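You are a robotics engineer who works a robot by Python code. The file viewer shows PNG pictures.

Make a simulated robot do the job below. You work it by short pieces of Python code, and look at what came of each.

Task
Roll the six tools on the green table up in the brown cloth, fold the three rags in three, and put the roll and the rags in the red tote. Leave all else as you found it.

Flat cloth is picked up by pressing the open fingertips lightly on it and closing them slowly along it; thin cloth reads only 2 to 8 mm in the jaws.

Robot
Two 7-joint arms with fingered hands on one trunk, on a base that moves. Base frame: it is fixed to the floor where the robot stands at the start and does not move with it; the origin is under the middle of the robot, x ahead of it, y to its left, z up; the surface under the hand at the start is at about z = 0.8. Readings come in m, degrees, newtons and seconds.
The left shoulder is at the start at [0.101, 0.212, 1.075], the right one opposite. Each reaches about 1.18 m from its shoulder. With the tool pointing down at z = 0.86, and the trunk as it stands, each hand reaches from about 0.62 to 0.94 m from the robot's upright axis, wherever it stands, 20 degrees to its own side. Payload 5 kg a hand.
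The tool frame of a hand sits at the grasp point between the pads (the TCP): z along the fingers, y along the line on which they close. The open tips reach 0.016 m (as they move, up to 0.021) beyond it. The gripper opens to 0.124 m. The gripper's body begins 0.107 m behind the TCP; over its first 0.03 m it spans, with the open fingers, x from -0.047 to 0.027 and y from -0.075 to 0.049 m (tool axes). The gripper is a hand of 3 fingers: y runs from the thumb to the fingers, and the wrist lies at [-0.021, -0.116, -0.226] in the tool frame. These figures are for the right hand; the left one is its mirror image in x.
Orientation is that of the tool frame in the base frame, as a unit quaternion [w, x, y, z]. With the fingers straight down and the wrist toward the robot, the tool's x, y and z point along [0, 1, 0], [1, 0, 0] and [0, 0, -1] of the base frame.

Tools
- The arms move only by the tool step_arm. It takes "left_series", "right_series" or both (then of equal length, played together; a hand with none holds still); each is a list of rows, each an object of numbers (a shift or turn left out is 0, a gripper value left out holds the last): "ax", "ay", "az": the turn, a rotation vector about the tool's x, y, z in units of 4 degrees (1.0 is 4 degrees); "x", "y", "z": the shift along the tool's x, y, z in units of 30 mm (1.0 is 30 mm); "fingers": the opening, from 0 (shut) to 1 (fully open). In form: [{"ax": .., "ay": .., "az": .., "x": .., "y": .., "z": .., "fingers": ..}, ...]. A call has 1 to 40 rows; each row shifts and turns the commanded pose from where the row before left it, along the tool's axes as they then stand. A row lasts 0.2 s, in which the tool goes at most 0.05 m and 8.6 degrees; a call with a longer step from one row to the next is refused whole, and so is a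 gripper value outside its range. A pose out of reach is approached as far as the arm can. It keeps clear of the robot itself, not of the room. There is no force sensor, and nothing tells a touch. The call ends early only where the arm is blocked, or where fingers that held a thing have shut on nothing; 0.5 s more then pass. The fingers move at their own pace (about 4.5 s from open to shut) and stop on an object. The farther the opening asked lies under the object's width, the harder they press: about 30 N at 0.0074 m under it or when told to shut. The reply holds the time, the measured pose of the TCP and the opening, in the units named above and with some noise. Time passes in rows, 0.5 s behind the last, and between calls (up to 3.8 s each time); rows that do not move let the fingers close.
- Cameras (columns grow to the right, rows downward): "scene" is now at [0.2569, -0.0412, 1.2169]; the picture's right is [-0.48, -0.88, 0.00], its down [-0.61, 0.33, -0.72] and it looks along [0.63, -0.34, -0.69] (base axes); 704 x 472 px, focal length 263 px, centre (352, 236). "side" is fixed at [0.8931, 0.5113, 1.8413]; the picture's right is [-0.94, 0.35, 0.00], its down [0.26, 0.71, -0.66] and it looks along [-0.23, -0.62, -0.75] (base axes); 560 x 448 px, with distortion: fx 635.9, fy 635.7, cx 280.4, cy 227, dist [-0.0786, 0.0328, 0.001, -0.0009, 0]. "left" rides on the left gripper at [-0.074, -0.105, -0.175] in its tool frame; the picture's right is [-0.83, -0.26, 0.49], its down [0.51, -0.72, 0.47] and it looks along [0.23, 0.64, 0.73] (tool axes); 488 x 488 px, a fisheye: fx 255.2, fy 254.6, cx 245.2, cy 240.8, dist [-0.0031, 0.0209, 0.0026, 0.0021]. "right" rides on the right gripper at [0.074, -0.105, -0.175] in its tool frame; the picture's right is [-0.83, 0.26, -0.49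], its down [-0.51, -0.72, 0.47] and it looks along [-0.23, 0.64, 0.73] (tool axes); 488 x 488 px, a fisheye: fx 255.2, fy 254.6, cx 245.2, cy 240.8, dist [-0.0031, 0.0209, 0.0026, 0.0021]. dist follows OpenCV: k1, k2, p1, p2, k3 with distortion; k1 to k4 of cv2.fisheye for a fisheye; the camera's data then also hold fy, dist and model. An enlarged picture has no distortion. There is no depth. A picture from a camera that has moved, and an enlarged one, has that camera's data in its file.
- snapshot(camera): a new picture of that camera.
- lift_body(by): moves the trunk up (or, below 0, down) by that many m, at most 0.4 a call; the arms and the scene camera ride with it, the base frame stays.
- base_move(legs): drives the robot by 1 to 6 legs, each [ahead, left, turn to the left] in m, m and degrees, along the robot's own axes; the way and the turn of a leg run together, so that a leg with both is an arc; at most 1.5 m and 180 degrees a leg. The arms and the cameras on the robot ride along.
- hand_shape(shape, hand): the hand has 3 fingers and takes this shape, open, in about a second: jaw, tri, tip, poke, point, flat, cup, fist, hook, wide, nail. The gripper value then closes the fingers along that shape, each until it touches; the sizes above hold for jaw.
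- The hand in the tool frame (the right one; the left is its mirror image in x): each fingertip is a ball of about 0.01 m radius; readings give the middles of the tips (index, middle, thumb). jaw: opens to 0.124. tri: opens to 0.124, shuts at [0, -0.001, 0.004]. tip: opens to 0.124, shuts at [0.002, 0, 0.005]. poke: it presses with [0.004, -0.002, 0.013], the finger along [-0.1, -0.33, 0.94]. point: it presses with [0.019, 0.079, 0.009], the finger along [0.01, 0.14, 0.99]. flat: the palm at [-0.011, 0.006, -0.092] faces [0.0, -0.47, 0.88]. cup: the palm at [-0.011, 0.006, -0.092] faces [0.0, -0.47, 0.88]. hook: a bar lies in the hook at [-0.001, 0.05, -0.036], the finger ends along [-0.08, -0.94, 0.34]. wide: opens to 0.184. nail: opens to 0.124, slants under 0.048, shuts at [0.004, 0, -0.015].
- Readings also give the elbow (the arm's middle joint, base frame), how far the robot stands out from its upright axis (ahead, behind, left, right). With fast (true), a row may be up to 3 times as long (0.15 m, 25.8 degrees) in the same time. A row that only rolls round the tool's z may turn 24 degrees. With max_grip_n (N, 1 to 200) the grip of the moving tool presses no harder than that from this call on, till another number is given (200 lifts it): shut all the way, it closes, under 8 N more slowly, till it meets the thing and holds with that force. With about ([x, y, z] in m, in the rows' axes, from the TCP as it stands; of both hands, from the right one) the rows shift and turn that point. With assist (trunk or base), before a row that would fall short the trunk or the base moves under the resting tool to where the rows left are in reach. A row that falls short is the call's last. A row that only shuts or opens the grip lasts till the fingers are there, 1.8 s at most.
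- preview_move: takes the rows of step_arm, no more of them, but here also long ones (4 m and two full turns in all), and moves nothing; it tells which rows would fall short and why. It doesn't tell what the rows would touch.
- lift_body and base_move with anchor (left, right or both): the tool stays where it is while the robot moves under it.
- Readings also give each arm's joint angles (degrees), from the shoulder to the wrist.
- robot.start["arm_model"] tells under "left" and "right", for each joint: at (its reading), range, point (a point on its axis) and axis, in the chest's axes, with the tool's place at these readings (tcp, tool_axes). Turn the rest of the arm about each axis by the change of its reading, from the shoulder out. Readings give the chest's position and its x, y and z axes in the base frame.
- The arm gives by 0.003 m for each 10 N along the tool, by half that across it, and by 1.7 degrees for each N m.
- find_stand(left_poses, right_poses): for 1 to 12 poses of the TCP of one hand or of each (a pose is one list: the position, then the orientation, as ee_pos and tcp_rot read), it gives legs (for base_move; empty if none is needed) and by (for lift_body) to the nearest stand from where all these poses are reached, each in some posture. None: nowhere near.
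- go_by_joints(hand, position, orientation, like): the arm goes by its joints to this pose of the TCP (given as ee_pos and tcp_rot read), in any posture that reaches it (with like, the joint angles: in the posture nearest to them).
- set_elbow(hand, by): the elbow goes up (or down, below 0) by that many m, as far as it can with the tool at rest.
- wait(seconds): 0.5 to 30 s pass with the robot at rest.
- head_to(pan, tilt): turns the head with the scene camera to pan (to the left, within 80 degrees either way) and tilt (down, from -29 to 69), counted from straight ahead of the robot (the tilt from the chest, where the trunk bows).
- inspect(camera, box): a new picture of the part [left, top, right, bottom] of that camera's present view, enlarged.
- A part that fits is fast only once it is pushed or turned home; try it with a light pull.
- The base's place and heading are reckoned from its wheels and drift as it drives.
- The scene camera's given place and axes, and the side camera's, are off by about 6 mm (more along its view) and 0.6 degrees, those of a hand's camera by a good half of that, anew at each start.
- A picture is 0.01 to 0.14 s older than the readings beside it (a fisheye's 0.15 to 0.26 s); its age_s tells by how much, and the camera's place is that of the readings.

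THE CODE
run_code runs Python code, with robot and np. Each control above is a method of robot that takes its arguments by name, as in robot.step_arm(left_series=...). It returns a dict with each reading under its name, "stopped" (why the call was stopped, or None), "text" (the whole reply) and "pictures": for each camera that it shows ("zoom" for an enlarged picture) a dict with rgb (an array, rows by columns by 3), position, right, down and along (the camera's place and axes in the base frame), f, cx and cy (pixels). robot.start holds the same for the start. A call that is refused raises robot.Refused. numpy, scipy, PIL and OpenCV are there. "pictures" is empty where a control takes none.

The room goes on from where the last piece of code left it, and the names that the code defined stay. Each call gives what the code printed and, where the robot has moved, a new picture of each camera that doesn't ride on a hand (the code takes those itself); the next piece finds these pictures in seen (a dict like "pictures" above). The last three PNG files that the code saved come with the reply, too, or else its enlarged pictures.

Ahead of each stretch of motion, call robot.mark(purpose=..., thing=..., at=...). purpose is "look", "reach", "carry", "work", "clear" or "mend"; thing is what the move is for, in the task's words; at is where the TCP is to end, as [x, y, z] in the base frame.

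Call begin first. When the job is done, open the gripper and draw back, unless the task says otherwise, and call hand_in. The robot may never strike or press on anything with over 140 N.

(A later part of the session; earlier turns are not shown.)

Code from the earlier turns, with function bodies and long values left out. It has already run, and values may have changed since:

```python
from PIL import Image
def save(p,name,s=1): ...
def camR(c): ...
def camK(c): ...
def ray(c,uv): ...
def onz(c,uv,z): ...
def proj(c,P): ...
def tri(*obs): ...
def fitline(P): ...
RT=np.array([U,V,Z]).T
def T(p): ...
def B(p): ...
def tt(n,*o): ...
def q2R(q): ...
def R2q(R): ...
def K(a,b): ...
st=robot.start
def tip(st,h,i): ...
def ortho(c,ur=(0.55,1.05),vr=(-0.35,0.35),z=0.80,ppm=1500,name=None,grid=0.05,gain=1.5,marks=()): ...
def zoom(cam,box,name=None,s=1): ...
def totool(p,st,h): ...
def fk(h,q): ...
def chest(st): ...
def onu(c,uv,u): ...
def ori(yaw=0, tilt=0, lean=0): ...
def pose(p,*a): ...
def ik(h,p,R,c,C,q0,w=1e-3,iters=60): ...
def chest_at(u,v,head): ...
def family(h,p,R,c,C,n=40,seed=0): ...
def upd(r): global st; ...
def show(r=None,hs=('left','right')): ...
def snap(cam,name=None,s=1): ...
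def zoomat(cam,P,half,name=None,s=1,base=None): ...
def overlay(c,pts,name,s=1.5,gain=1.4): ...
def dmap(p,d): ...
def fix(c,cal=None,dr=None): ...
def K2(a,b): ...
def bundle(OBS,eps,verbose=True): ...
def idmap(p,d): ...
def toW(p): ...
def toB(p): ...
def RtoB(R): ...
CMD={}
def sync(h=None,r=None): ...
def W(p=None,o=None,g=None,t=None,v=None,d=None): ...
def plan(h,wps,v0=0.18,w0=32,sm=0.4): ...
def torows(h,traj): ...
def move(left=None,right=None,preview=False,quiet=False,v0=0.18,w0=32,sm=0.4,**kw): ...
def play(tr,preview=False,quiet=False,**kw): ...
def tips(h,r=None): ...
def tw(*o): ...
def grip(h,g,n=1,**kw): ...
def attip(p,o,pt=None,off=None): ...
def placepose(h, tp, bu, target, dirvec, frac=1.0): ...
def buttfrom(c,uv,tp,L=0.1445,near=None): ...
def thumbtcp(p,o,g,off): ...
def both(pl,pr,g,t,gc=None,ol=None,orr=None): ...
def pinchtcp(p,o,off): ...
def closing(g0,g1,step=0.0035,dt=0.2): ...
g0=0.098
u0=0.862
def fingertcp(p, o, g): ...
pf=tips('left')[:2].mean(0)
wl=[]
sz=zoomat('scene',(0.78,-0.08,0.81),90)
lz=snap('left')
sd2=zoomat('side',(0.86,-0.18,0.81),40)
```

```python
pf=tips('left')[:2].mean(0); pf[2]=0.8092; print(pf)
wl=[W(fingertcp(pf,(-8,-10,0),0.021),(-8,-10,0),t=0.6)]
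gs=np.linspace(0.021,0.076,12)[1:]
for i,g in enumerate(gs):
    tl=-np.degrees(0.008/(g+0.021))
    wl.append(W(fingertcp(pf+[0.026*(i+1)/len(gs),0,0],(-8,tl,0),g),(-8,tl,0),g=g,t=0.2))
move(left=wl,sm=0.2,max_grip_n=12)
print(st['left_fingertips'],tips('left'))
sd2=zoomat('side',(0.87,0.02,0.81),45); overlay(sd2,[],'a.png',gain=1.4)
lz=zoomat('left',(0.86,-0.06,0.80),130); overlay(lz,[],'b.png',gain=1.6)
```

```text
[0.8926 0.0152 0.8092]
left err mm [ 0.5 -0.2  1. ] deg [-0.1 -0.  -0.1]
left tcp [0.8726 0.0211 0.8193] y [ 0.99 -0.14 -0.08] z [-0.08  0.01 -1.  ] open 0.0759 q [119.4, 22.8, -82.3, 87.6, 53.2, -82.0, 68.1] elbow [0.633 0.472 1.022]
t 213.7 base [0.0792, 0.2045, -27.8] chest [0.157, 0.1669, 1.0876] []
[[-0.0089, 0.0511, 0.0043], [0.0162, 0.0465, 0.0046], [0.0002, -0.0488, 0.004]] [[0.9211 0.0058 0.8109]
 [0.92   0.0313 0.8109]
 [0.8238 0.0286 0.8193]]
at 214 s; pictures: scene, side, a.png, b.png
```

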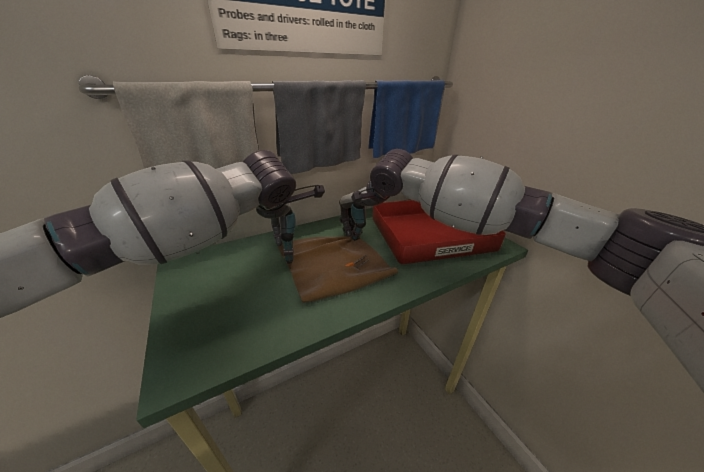

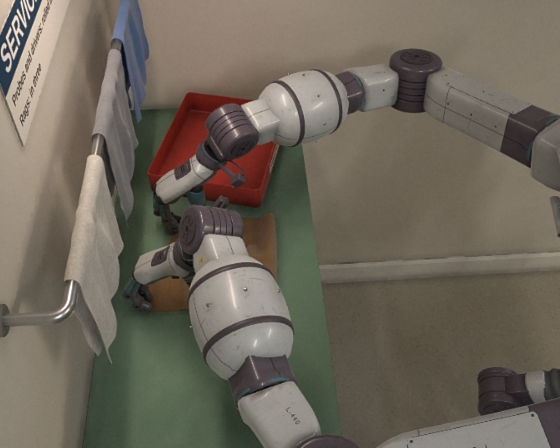

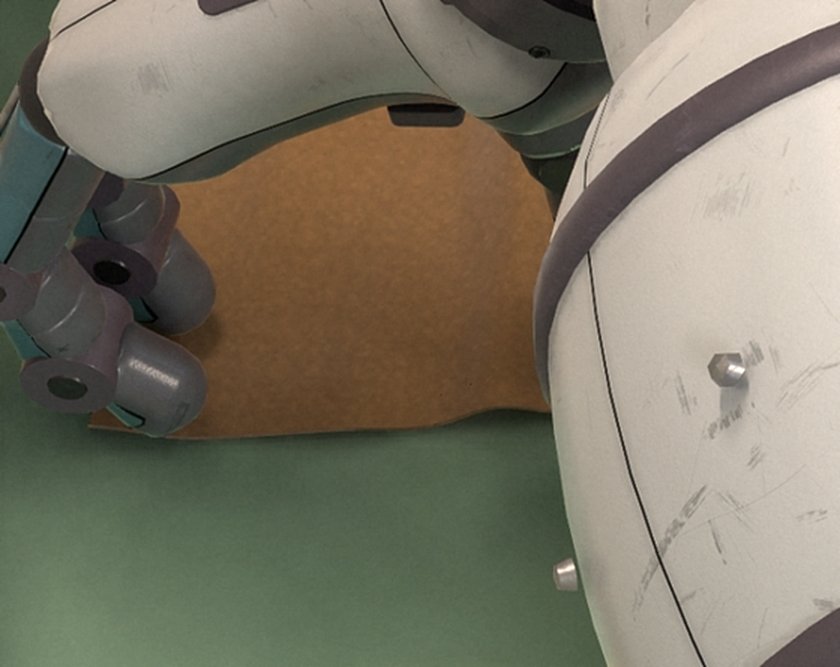

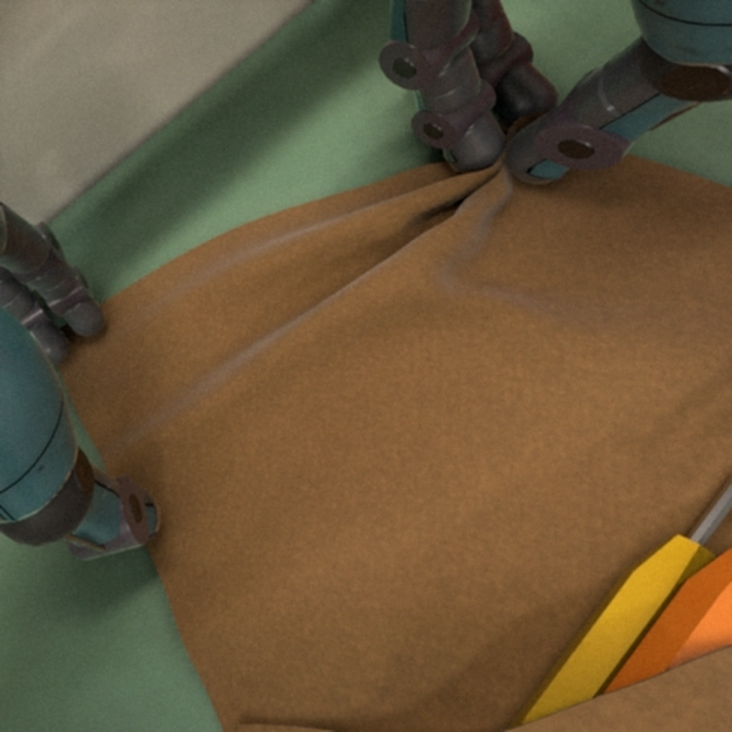

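```python
pf=tips('left')[:2].mean(0); pf[2]=0.809; print(pf)
wl=[]
gs=np.linspace(0.076,0.032,12)[1:]
for i,g in enumerate(gs):
    tl=-np.degrees(np.interp(i,[0,2,10],[0.006,0.003,0.002])/(g+0.021)); yw=-8+5*(i+1)/11
    wl.append(W(fingertcp(pf+[0,-0.003*(i+1)/11,0],(yw,tl,0),g),(yw,tl,0),g=g,t=0.2))
o_=(-3,1.5,0); p_=fingertcp(pf+[0,-0.003,-0.0005],o_,0.032)
wl.append(W(p_,o_,t=0.5))
for g in (0.028,0.024,0.020): wl.append(W(p_-[(0.032-g)/2,0,0],g=g,t=0.25))
move(left=wl,sm=0.2,max_grip_n=12)
print(st['left_fingertips'],tips('left'))
sd2=zoomat('side',(0.89,0.02,0.81),40); overlay(sd2,[],'a.png',gain=1.4)
lz=zoomat('left',(0.88,-0.06,0.80),120); overlay(lz,[],'b.png',gain=1.6)
```

```text
[0.9206 0.0186 0.809 ]
left err mm [-0.   0.1  1.9] deg [-0.1 -0.3 -0. ]
left tcp [0.889  0.0164 0.8149] y [ 1.   -0.05  0.03] z [ 0.03 -0.01 -1.  ] open 0.0178 q [119.0, 22.1, -83.8, 88.3, 45.6, -82.1, 75.4] elbow [0.632 0.466 1.018]
t 218.1 base [0.0792, 0.2045, -27.8] chest [0.1569, 0.1669, 1.0874] []
[[-0.0084, 0.0154, 0.004], [0.0151, 0.0183, 0.0044], [0.0, -0.0157, 0.0019]] [[0.9037 0.0078 0.8114]
 [0.9079 0.0311 0.8109]
 [0.8731 0.0178 0.8126]]
at 218 s; pictures: scene, side, a.png, b.png
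```

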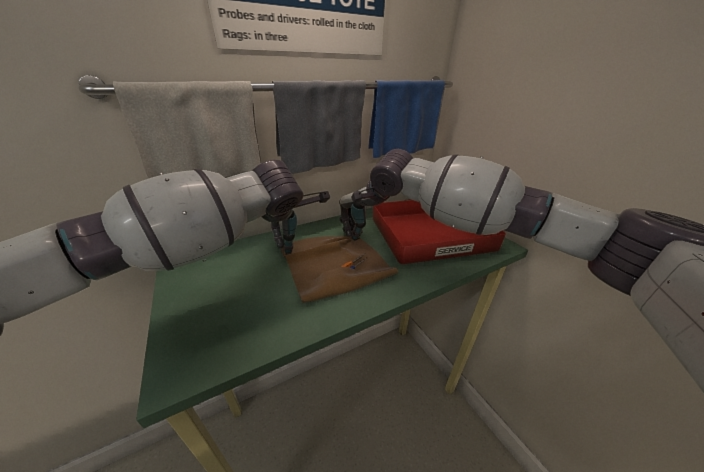

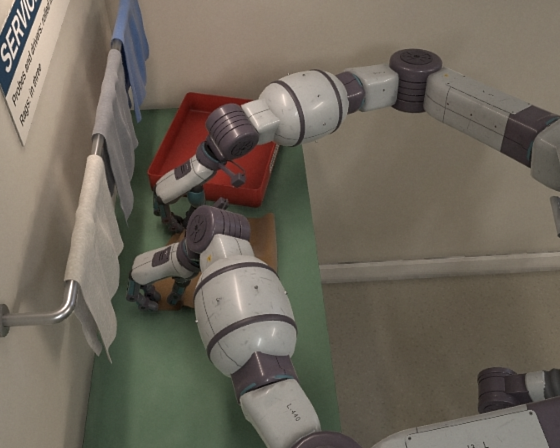

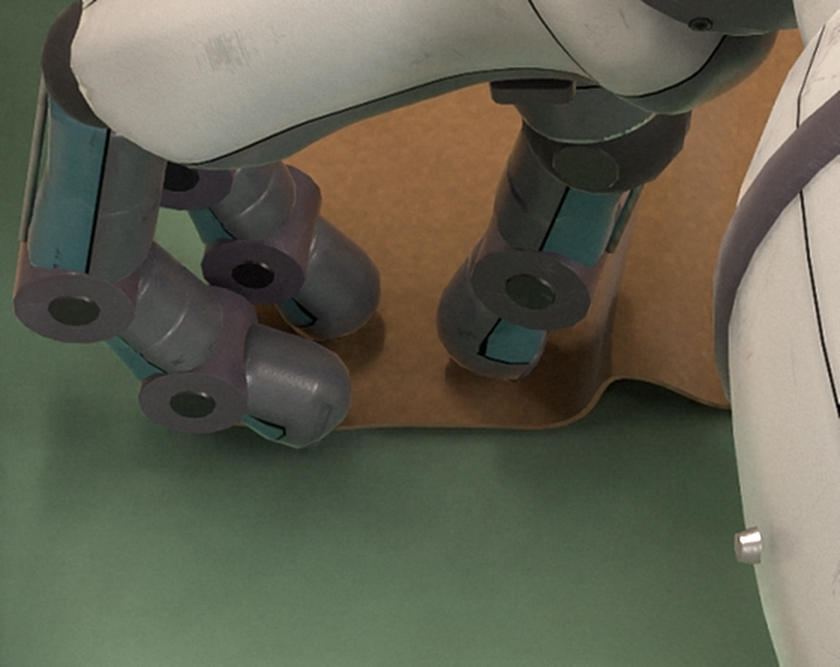

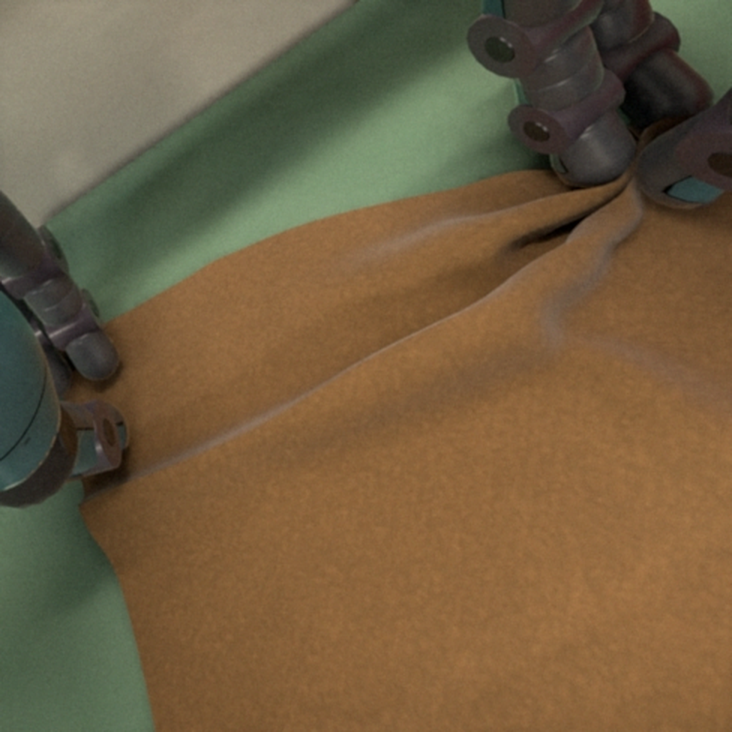

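```python
o_=(-7,1.0,0)
wl=[W((0.888,0.016,0.838),t=0.5,g=0.025),W((0.8505,0.017,0.838),o_,t=0.5),W((0.8505,0.017,0.8145),t=0.7)]
move(left=wl,sm=0.2,max_grip_n=12,quiet=True)
grip('left',0.0)
sd2=zoomat('side',(0.86,0.02,0.81),40); overlay(sd2,[],'a.png',gain=1.4)
lz=zoomat('left',(0.84,-0.06,0.80),130); overlay(lz,[],'b.png',gain=1.6)
sz=zoomat('scene',(0.78,-0.08,0.81),90); overlay(sz,[],'c.png',gain=1.8)
```

```text
left open 0.0 [[-0.009, 0.0042, 0.0046], [0.0162, 0.001, 0.004], [-0.0002, -0.0122, 0.0053]] err [0.1 0.1 2.4]
at 222 s; pictures: scene, side, a.png, b.png, c.png
```

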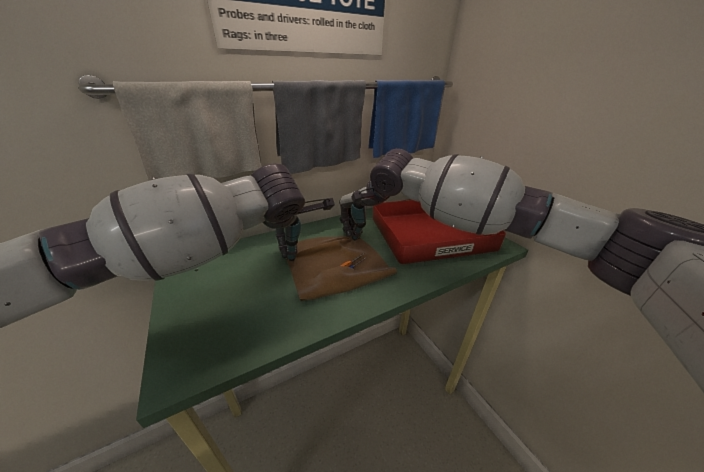

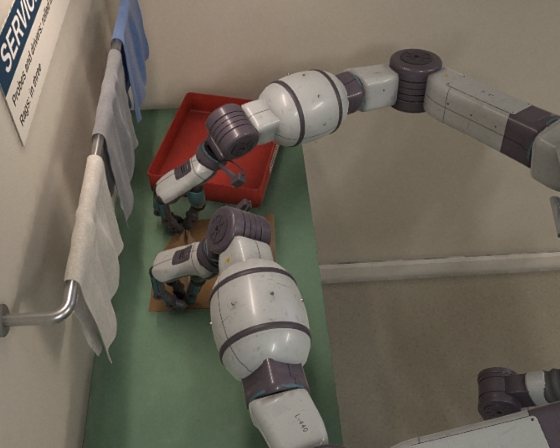

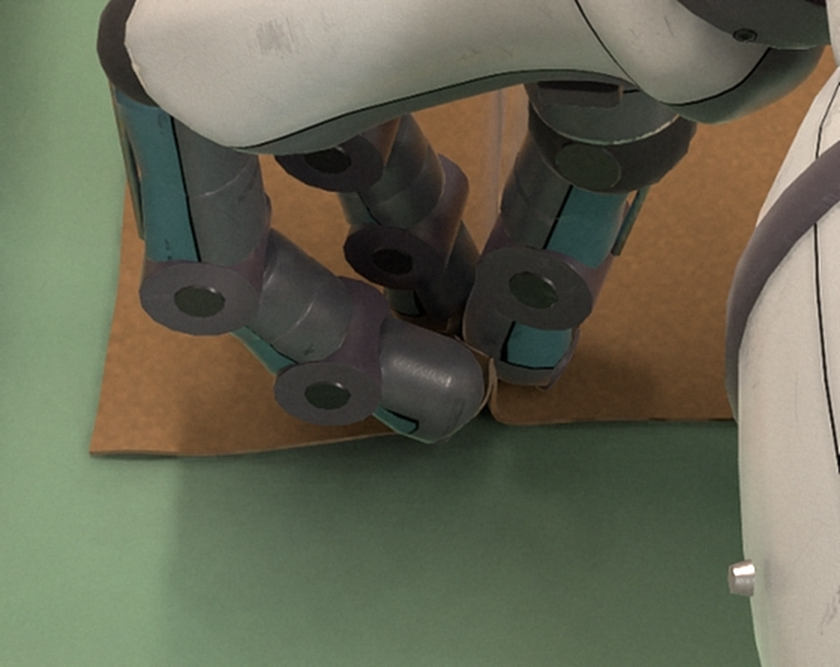

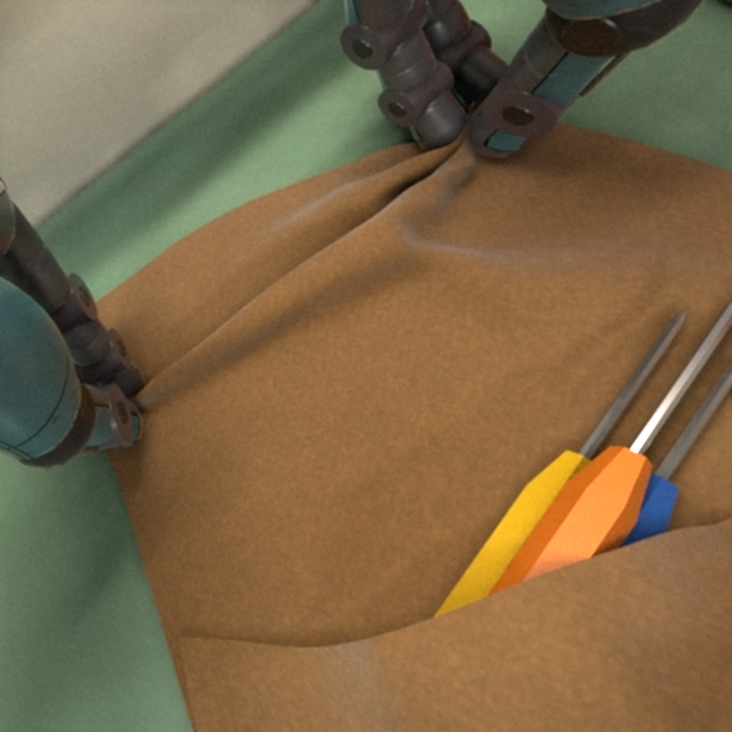

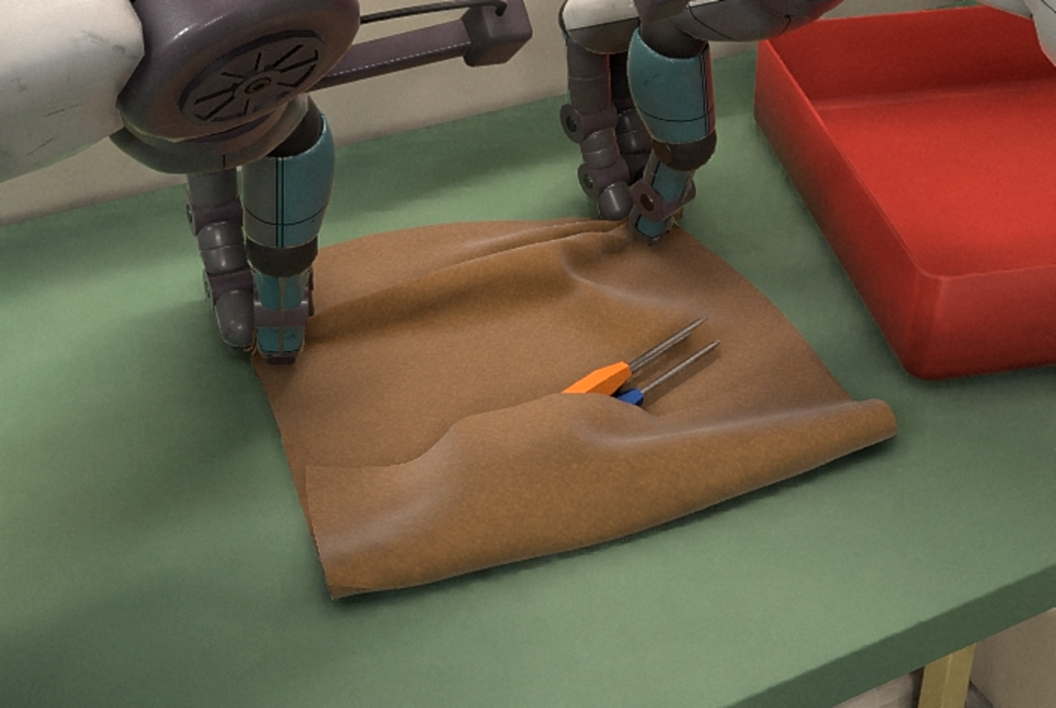

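```python
import inspect as _i
show()
print(CMD)
ps=snap('side'); pc=snap('scene')
```

```text
left tcp [0.8508 0.0166 0.8169] y [ 0.99 -0.13  0.02] z [ 0.02 -0.   -1.  ] open 0.0 q [118.5, 24.1, -83.4, 94.7, 46.1, -83.1, 74.9] elbow [0.63  0.483 1.015]
right tcp [ 0.8599 -0.1843  0.8164] y [0.99 0.1  0.02] z [ 0.02  0.   -1.  ] open 0.0056 q [114.1, 49.0, -76.0, 90.6, 65.4, -59.6, 27.3] elbow [ 0.34  -0.403  1.009]
t 222.3 base [0.0792, 0.2045, -27.8] chest [0.157, 0.1667, 1.087] []
{'left': [array([ 0.82  , -0.2273,  0.8145]), array([[ 0.4014,  0.9158,  0.016 ],
       [ 0.9159, -0.4013, -0.007 ],
       [-0.    ,  0.0175, -0.9998]]), 0.0266], 'right': [array([ 0.7724, -0.4228,  0.8155]), array([[ 0.185 ,  0.9825,  0.0206],
       [ 0.9827, -0.185 , -0.0039],
       [-0.    ,  0.0209, -0.9998]]), 0.0105]}
at 222 s; pictures: none, as the robot has not moved
```

```python
z1=zoomat('side',[0.78,-0.08,0.81],110,'a.png')
z2=zoomat('scene',[0.78,-0.08,0.81],110,'b.png')
pl=snap('left'); pr=snap('right')
im=Image.fromarray(np.clip(np.hstack([pl['rgb'],pr['rgb']])*1.4,0,255).astype(np.uint8)); im=im.resize((int(im.width*1.5),int(im.height*1.5)),Image.LANCZOS); im.save('c.png')
```

```text
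at 222 s; pictures: a.png, b.png, c.png
```

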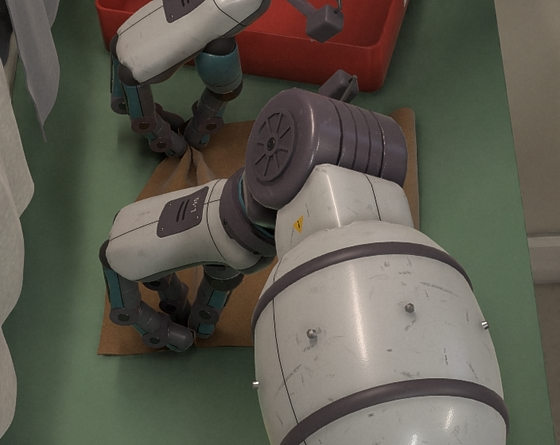

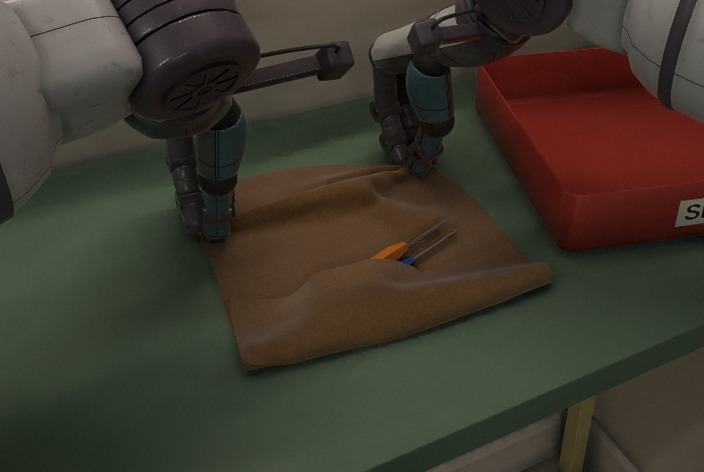

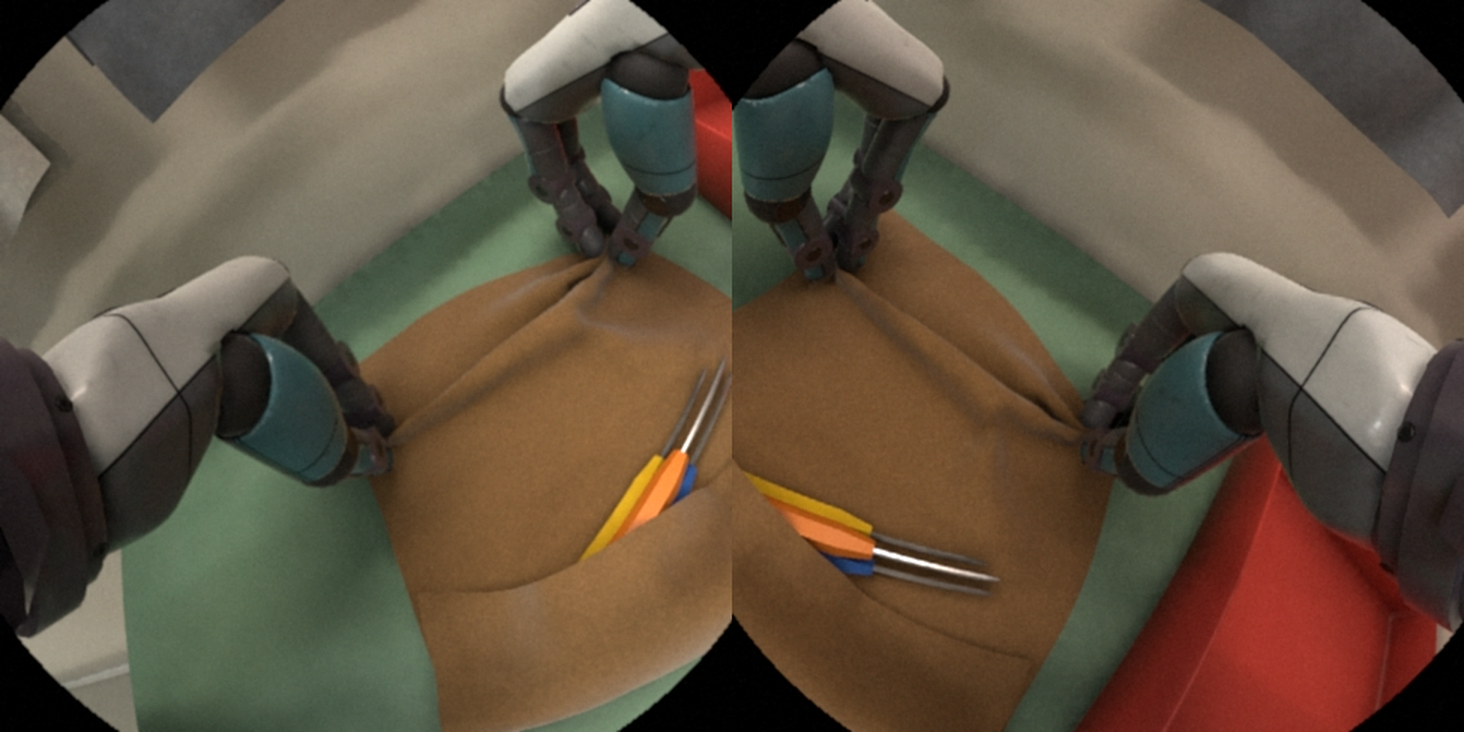

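```python
LA=[W(p=[0.838,0.017,0.855],o=(-8,3,0),t=0.5),W(p=[0.80,0.017,0.895],o=(-9,6,0),t=0.5),W(p=[0.745,0.017,0.912],o=(-10,10,0),t=0.5)]
RA=[W(p=[0.848,-0.184,0.855],o=(6,3,0),t=0.5),W(p=[0.81,-0.184,0.897],o=(6,6,0),t=0.5),W(p=[0.75,-0.184,0.915],o=(6,10,0),t=0.5)]
LB=[W(p=[0.69,0.017,0.895],o=(-11,15,0),t=0.5),W(p=[0.655,0.017,0.84],o=(-12,20,0),t=0.6)]
RB=[W(p=[0.693,-0.184,0.897],o=(6,15,0),t=0.5),W(p=[0.658,-0.184,0.84],o=(6,20,0),t=0.6)]
r=move(left=LA+LB,right=RA+RB,preview=True)
```

```text
15 rows; every row is in reach
left fingertips at the last pose, as now bent (base frame): [[0.634, -0.183, 0.837], [0.642, -0.159, 0.837], [0.624, -0.167, 0.832]]
right fingertips at the last pose, as now bent (base frame): [[0.589, -0.359, 0.839], [0.583, -0.382, 0.84], [0.569, -0.362, 0.835]]
at 222 s; pictures: scene, side
```

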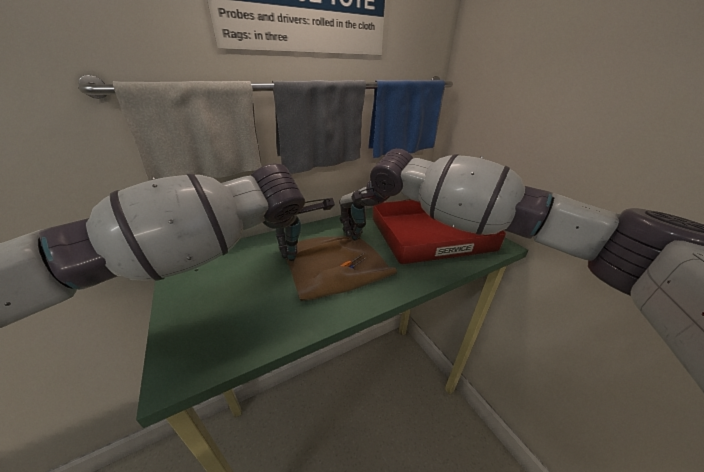

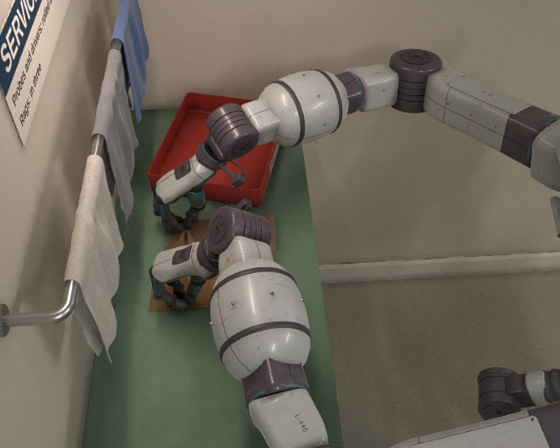

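```python
def F(p): return [float(x) for x in toB(p)]
robot.mark(purpose="work",thing="brown cloth",at=F([0.655,0.017,0.84]))
for w in (LA[0],RA[0]): w['g']=0.0
r=move(left=LA,right=RA)
def both(name='c.png',gain=1.4):
    global pl,pr
    pl=snap('left'); pr=snap('right')
    im=Image.fromarray(np.clip(np.hstack([pl['rgb'],pr['rgb']])*gain,0,255).astype(np.uint8)); im=im.resize((int(im.width*1.5),int(im.height*1.5)),Image.LANCZOS); im.save(name)
z1=zoomat('side',[0.76,-0.08,0.84],110,'a.png')
z2=zoomat('scene',[0.76,-0.08,0.84],100,'b.png')
both()
```

```text
left err mm [0.5 0.2 0. ] deg [-0.  -0.1 -0.2]
right err mm [-0.4 -0.3 -1.1] deg [ 0.3 -0.   0.3]
left tcp [0.7458 0.0168 0.912 ] y [ 0.97 -0.17  0.17] z [ 0.17 -0.03 -0.98] open 0.0 q [124.1, 26.7, -82.2, 114.5, 43.5, -93.9, 84.2] elbow [0.629 0.503 1.06 ]
right tcp [ 0.7496 -0.1847  0.9139] y [0.98 0.1  0.17] z [ 0.17  0.02 -0.99] open 0.0056 q [115.9, 63.8, -71.5, 113.4, 62.8, -60.7, 36.9] elbow [ 0.234 -0.459  1.041]
t 224.8 base [0.0793, 0.2045, -27.8] chest [0.1576, 0.1663, 1.0872] []
at 225 s; pictures: scene, side, a.png, b.png, c.png
```

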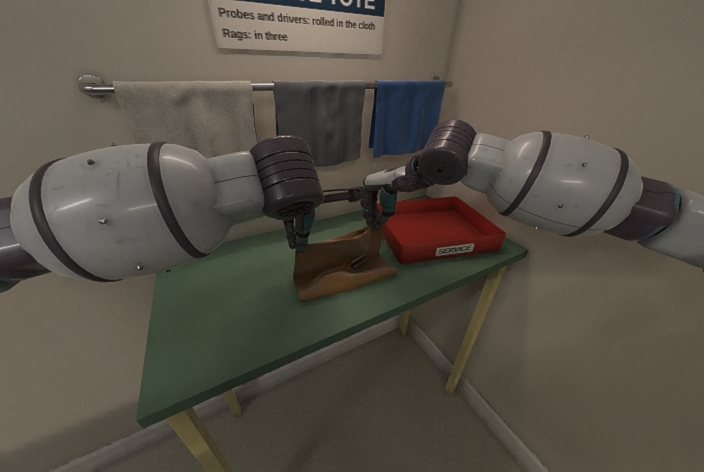

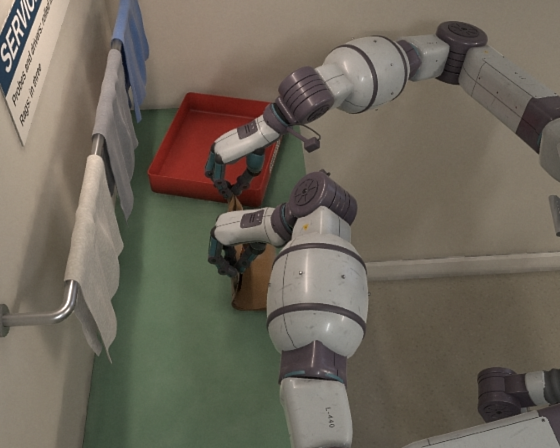

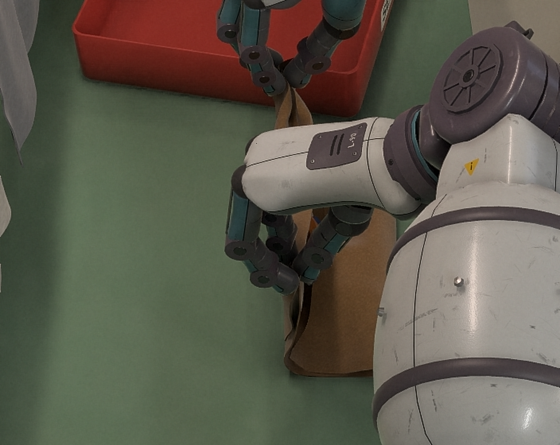

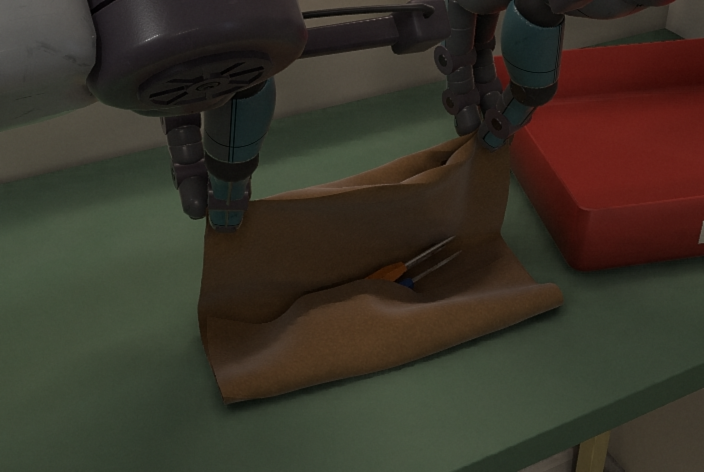

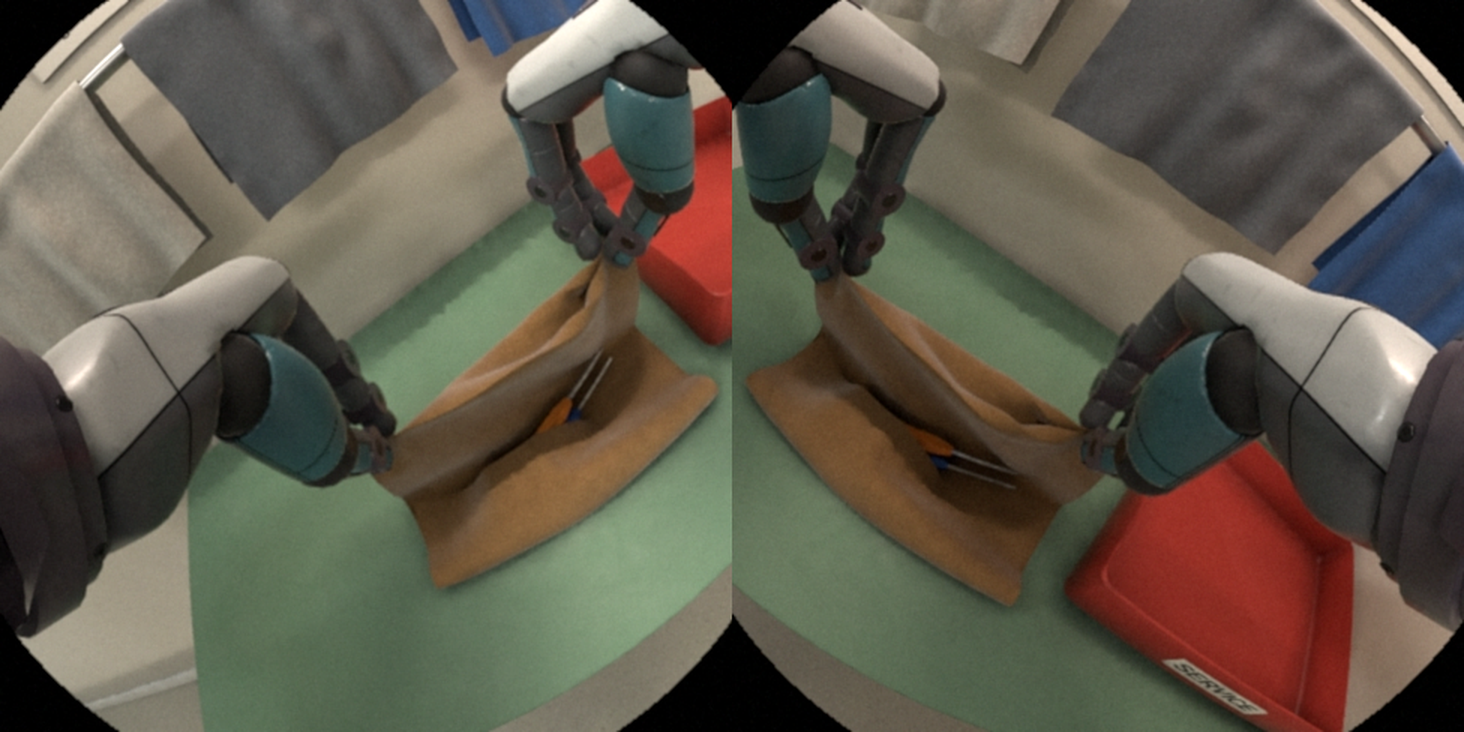

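```python
a=ortho(pl,(0.6,0.85),(-0.25,0.08),z=0.805,ppm=2200,gain=1.6,grid=0.02)
b=ortho(pr,(0.6,0.85),(-0.25,0.08),z=0.805,ppm=2200,gain=1.6,grid=0.02)
im=Image.new('RGB',(a.width*2,a.height)); im.paste(a,(0,0)); im.paste(b,(a.width,0)); im.save('a.png')
zl=zoomat('left',[0.73,-0.08,0.83],110,'b.png')
zr=zoomat('right',[0.73,-0.08,0.83],110,'c.png')
```

```text
at 225 s; pictures: a.png, b.png, c.png
```

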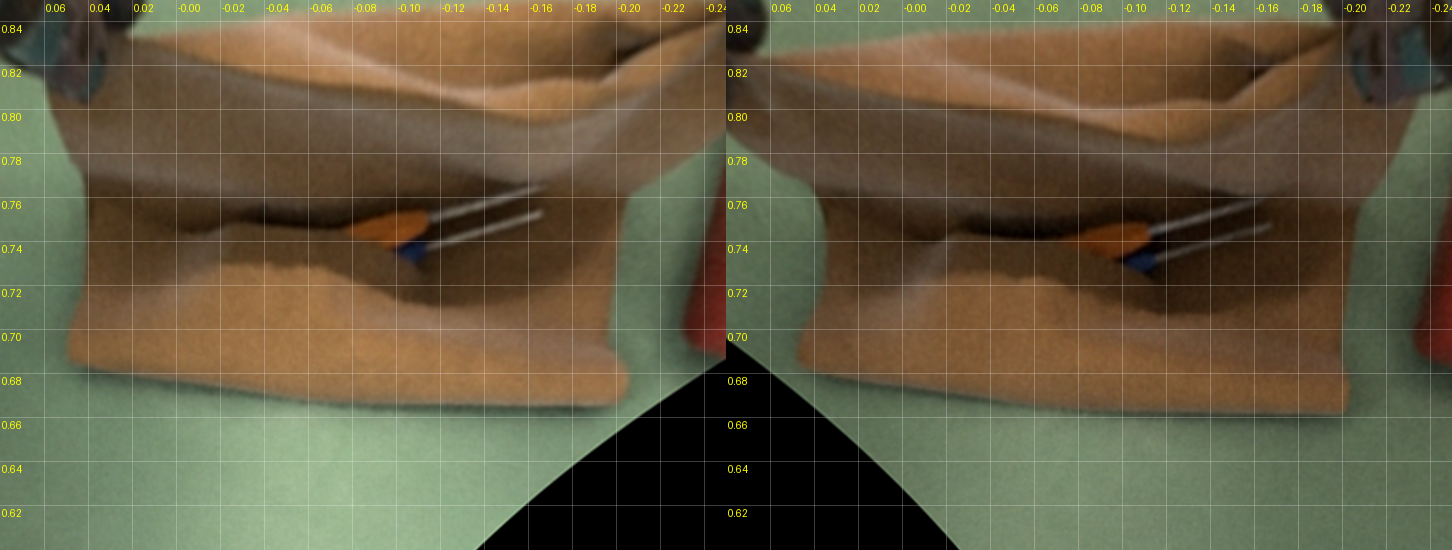

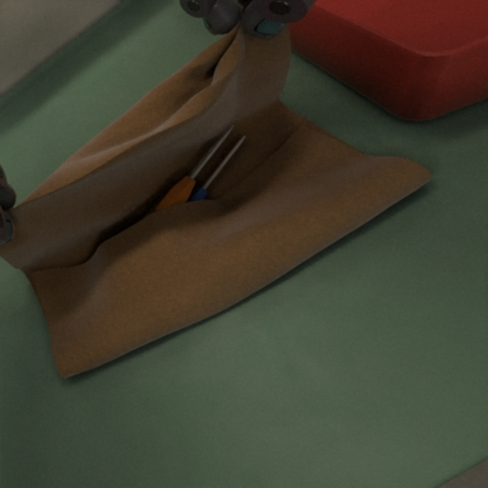

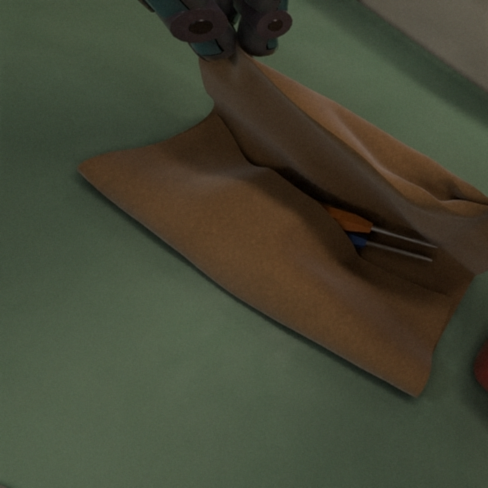

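```python
LB=[W(p=[0.705,0.017,0.912],o=(-11,13,0),t=0.4),W(p=[0.672,0.017,0.892],o=(-11,17,0),t=0.4),W(p=[0.652,0.017,0.855],o=(-12,20,0),t=0.45),W(p=[0.648,0.017,0.835],o=(-12,20,0),t=0.3)]
RB=[W(p=[0.705,-0.184,0.914],o=(6,13,0),t=0.4),W(p=[0.670,-0.184,0.894],o=(6,17,0),t=0.4),W(p=[0.648,-0.184,0.856],o=(6,20,0),t=0.45),W(p=[0.643,-0.184,0.836],o=(6,20,0),t=0.3)]
r=move(left=LB,right=RB)
z2=zoomat('scene',[0.70,-0.08,0.83],100,'b.png')
z1=zoomat('side',[0.70,-0.08,0.83],110,'a.png')
both()
```

```text
left err mm [-0.5 -0.4  0.7] deg [ 0.2 -0.2 -0.4]
right err mm [-0.9  0.1 -0.5] deg [0.2 0.3 0.2]
left tcp [0.6477 0.0163 0.8357] y [ 0.92 -0.19  0.34] z [ 0.33 -0.07 -0.94] open 0.0 q [118.8, 25.0, -92.2, 129.2, 24.9, -101.4, 97.6] elbow [0.628 0.49  1.012]
right tcp [ 0.6422 -0.1842  0.8355] y [0.94 0.09 0.34] z [ 0.34  0.04 -0.94] open 0.0042 q [103.6, 79.5, -74.7, 131.4, 39.4, -44.2, 54.3] elbow [ 0.101 -0.484  1.036]
t 227.3 base [0.0792, 0.2045, -27.8] chest [0.1573, 0.1664, 1.0871] []
at 227 s; pictures: scene, side, b.png, a.png, c.png
```

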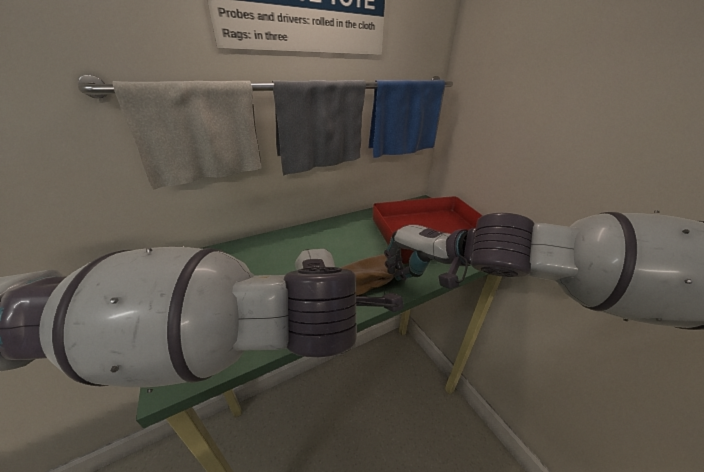

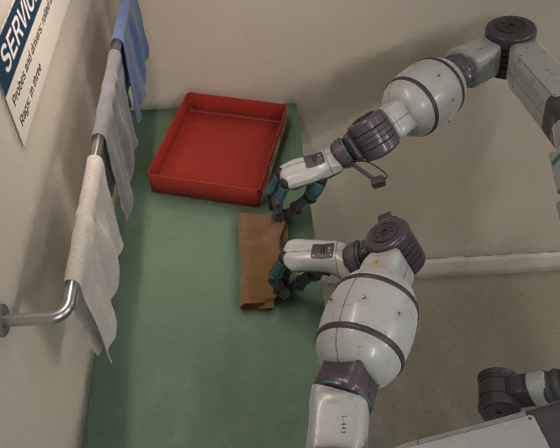

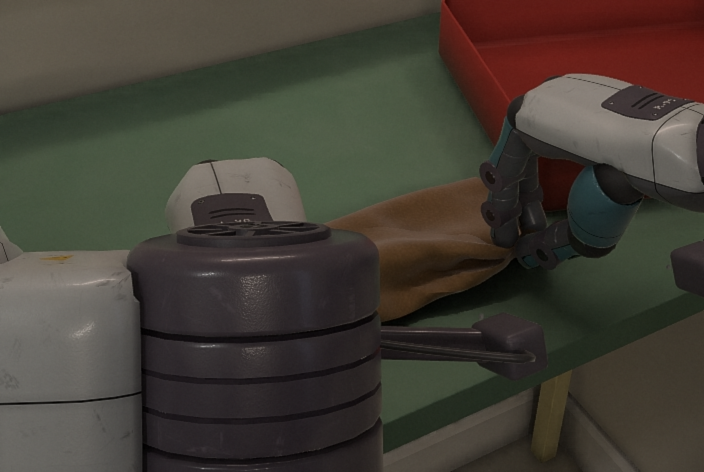

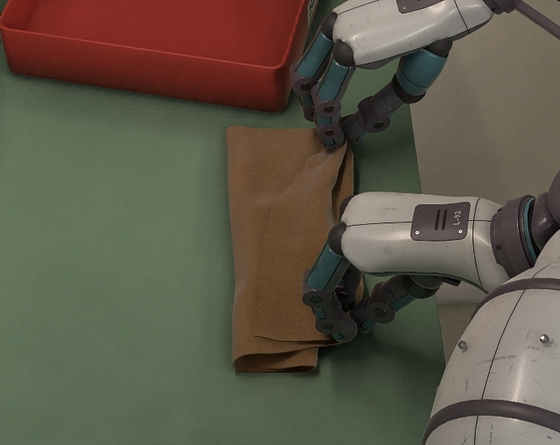

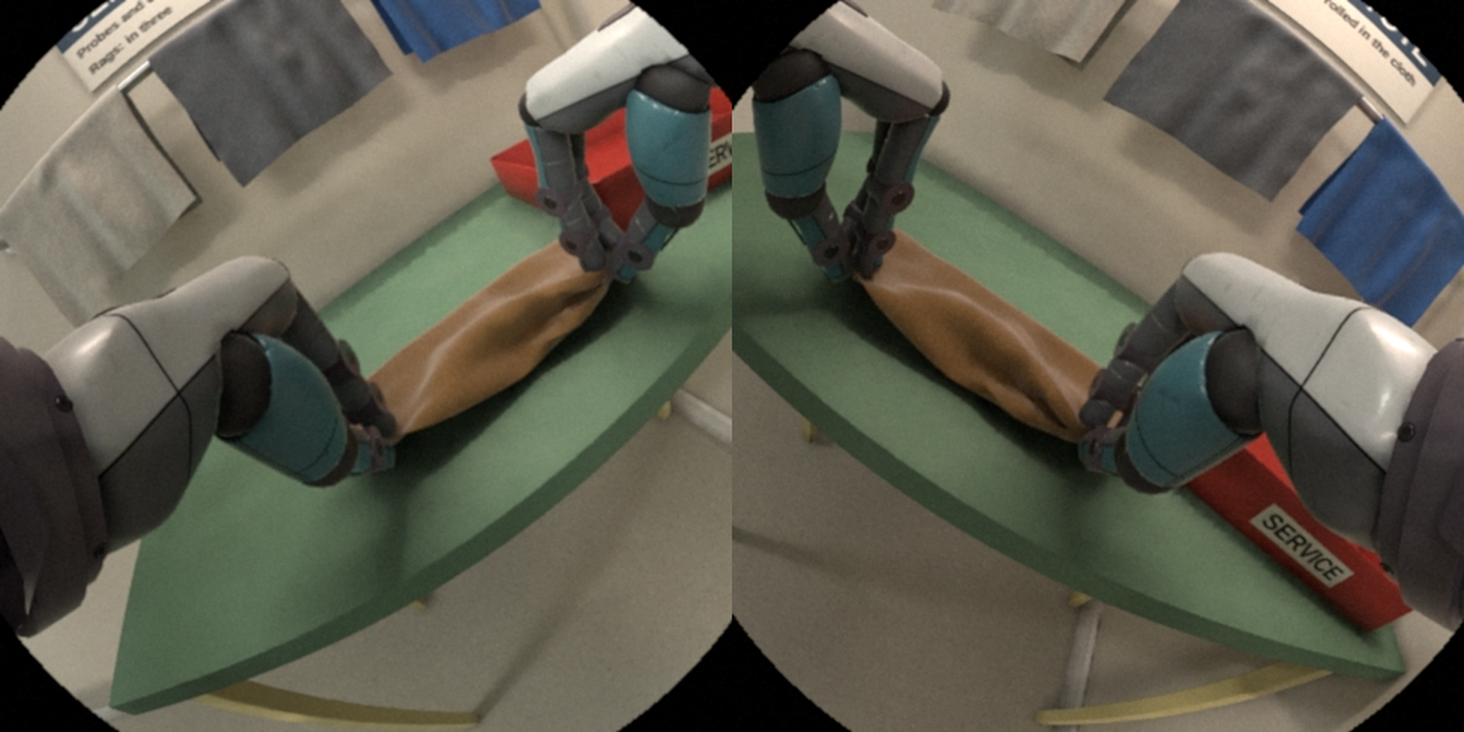

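```python
z1=zoomat('side',[0.69,-0.08,0.82],60)
save(np.clip(z1['rgb']*1.6,0,255).astype(np.uint8),'a.png',2)
a=ortho(z1,(0.58,0.82),(-0.25,0.08),z=0.825,ppm=3000,gain=1.7,grid=0.02,name='b.png')
z3=zoomat('side',[0.69,0.02,0.815],46)
save(np.clip(z3['rgb']*1.7,0,255).astype(np.uint8),'c.png',2)
```

```text
at 227 s; pictures: a.png, b.png, c.png
```

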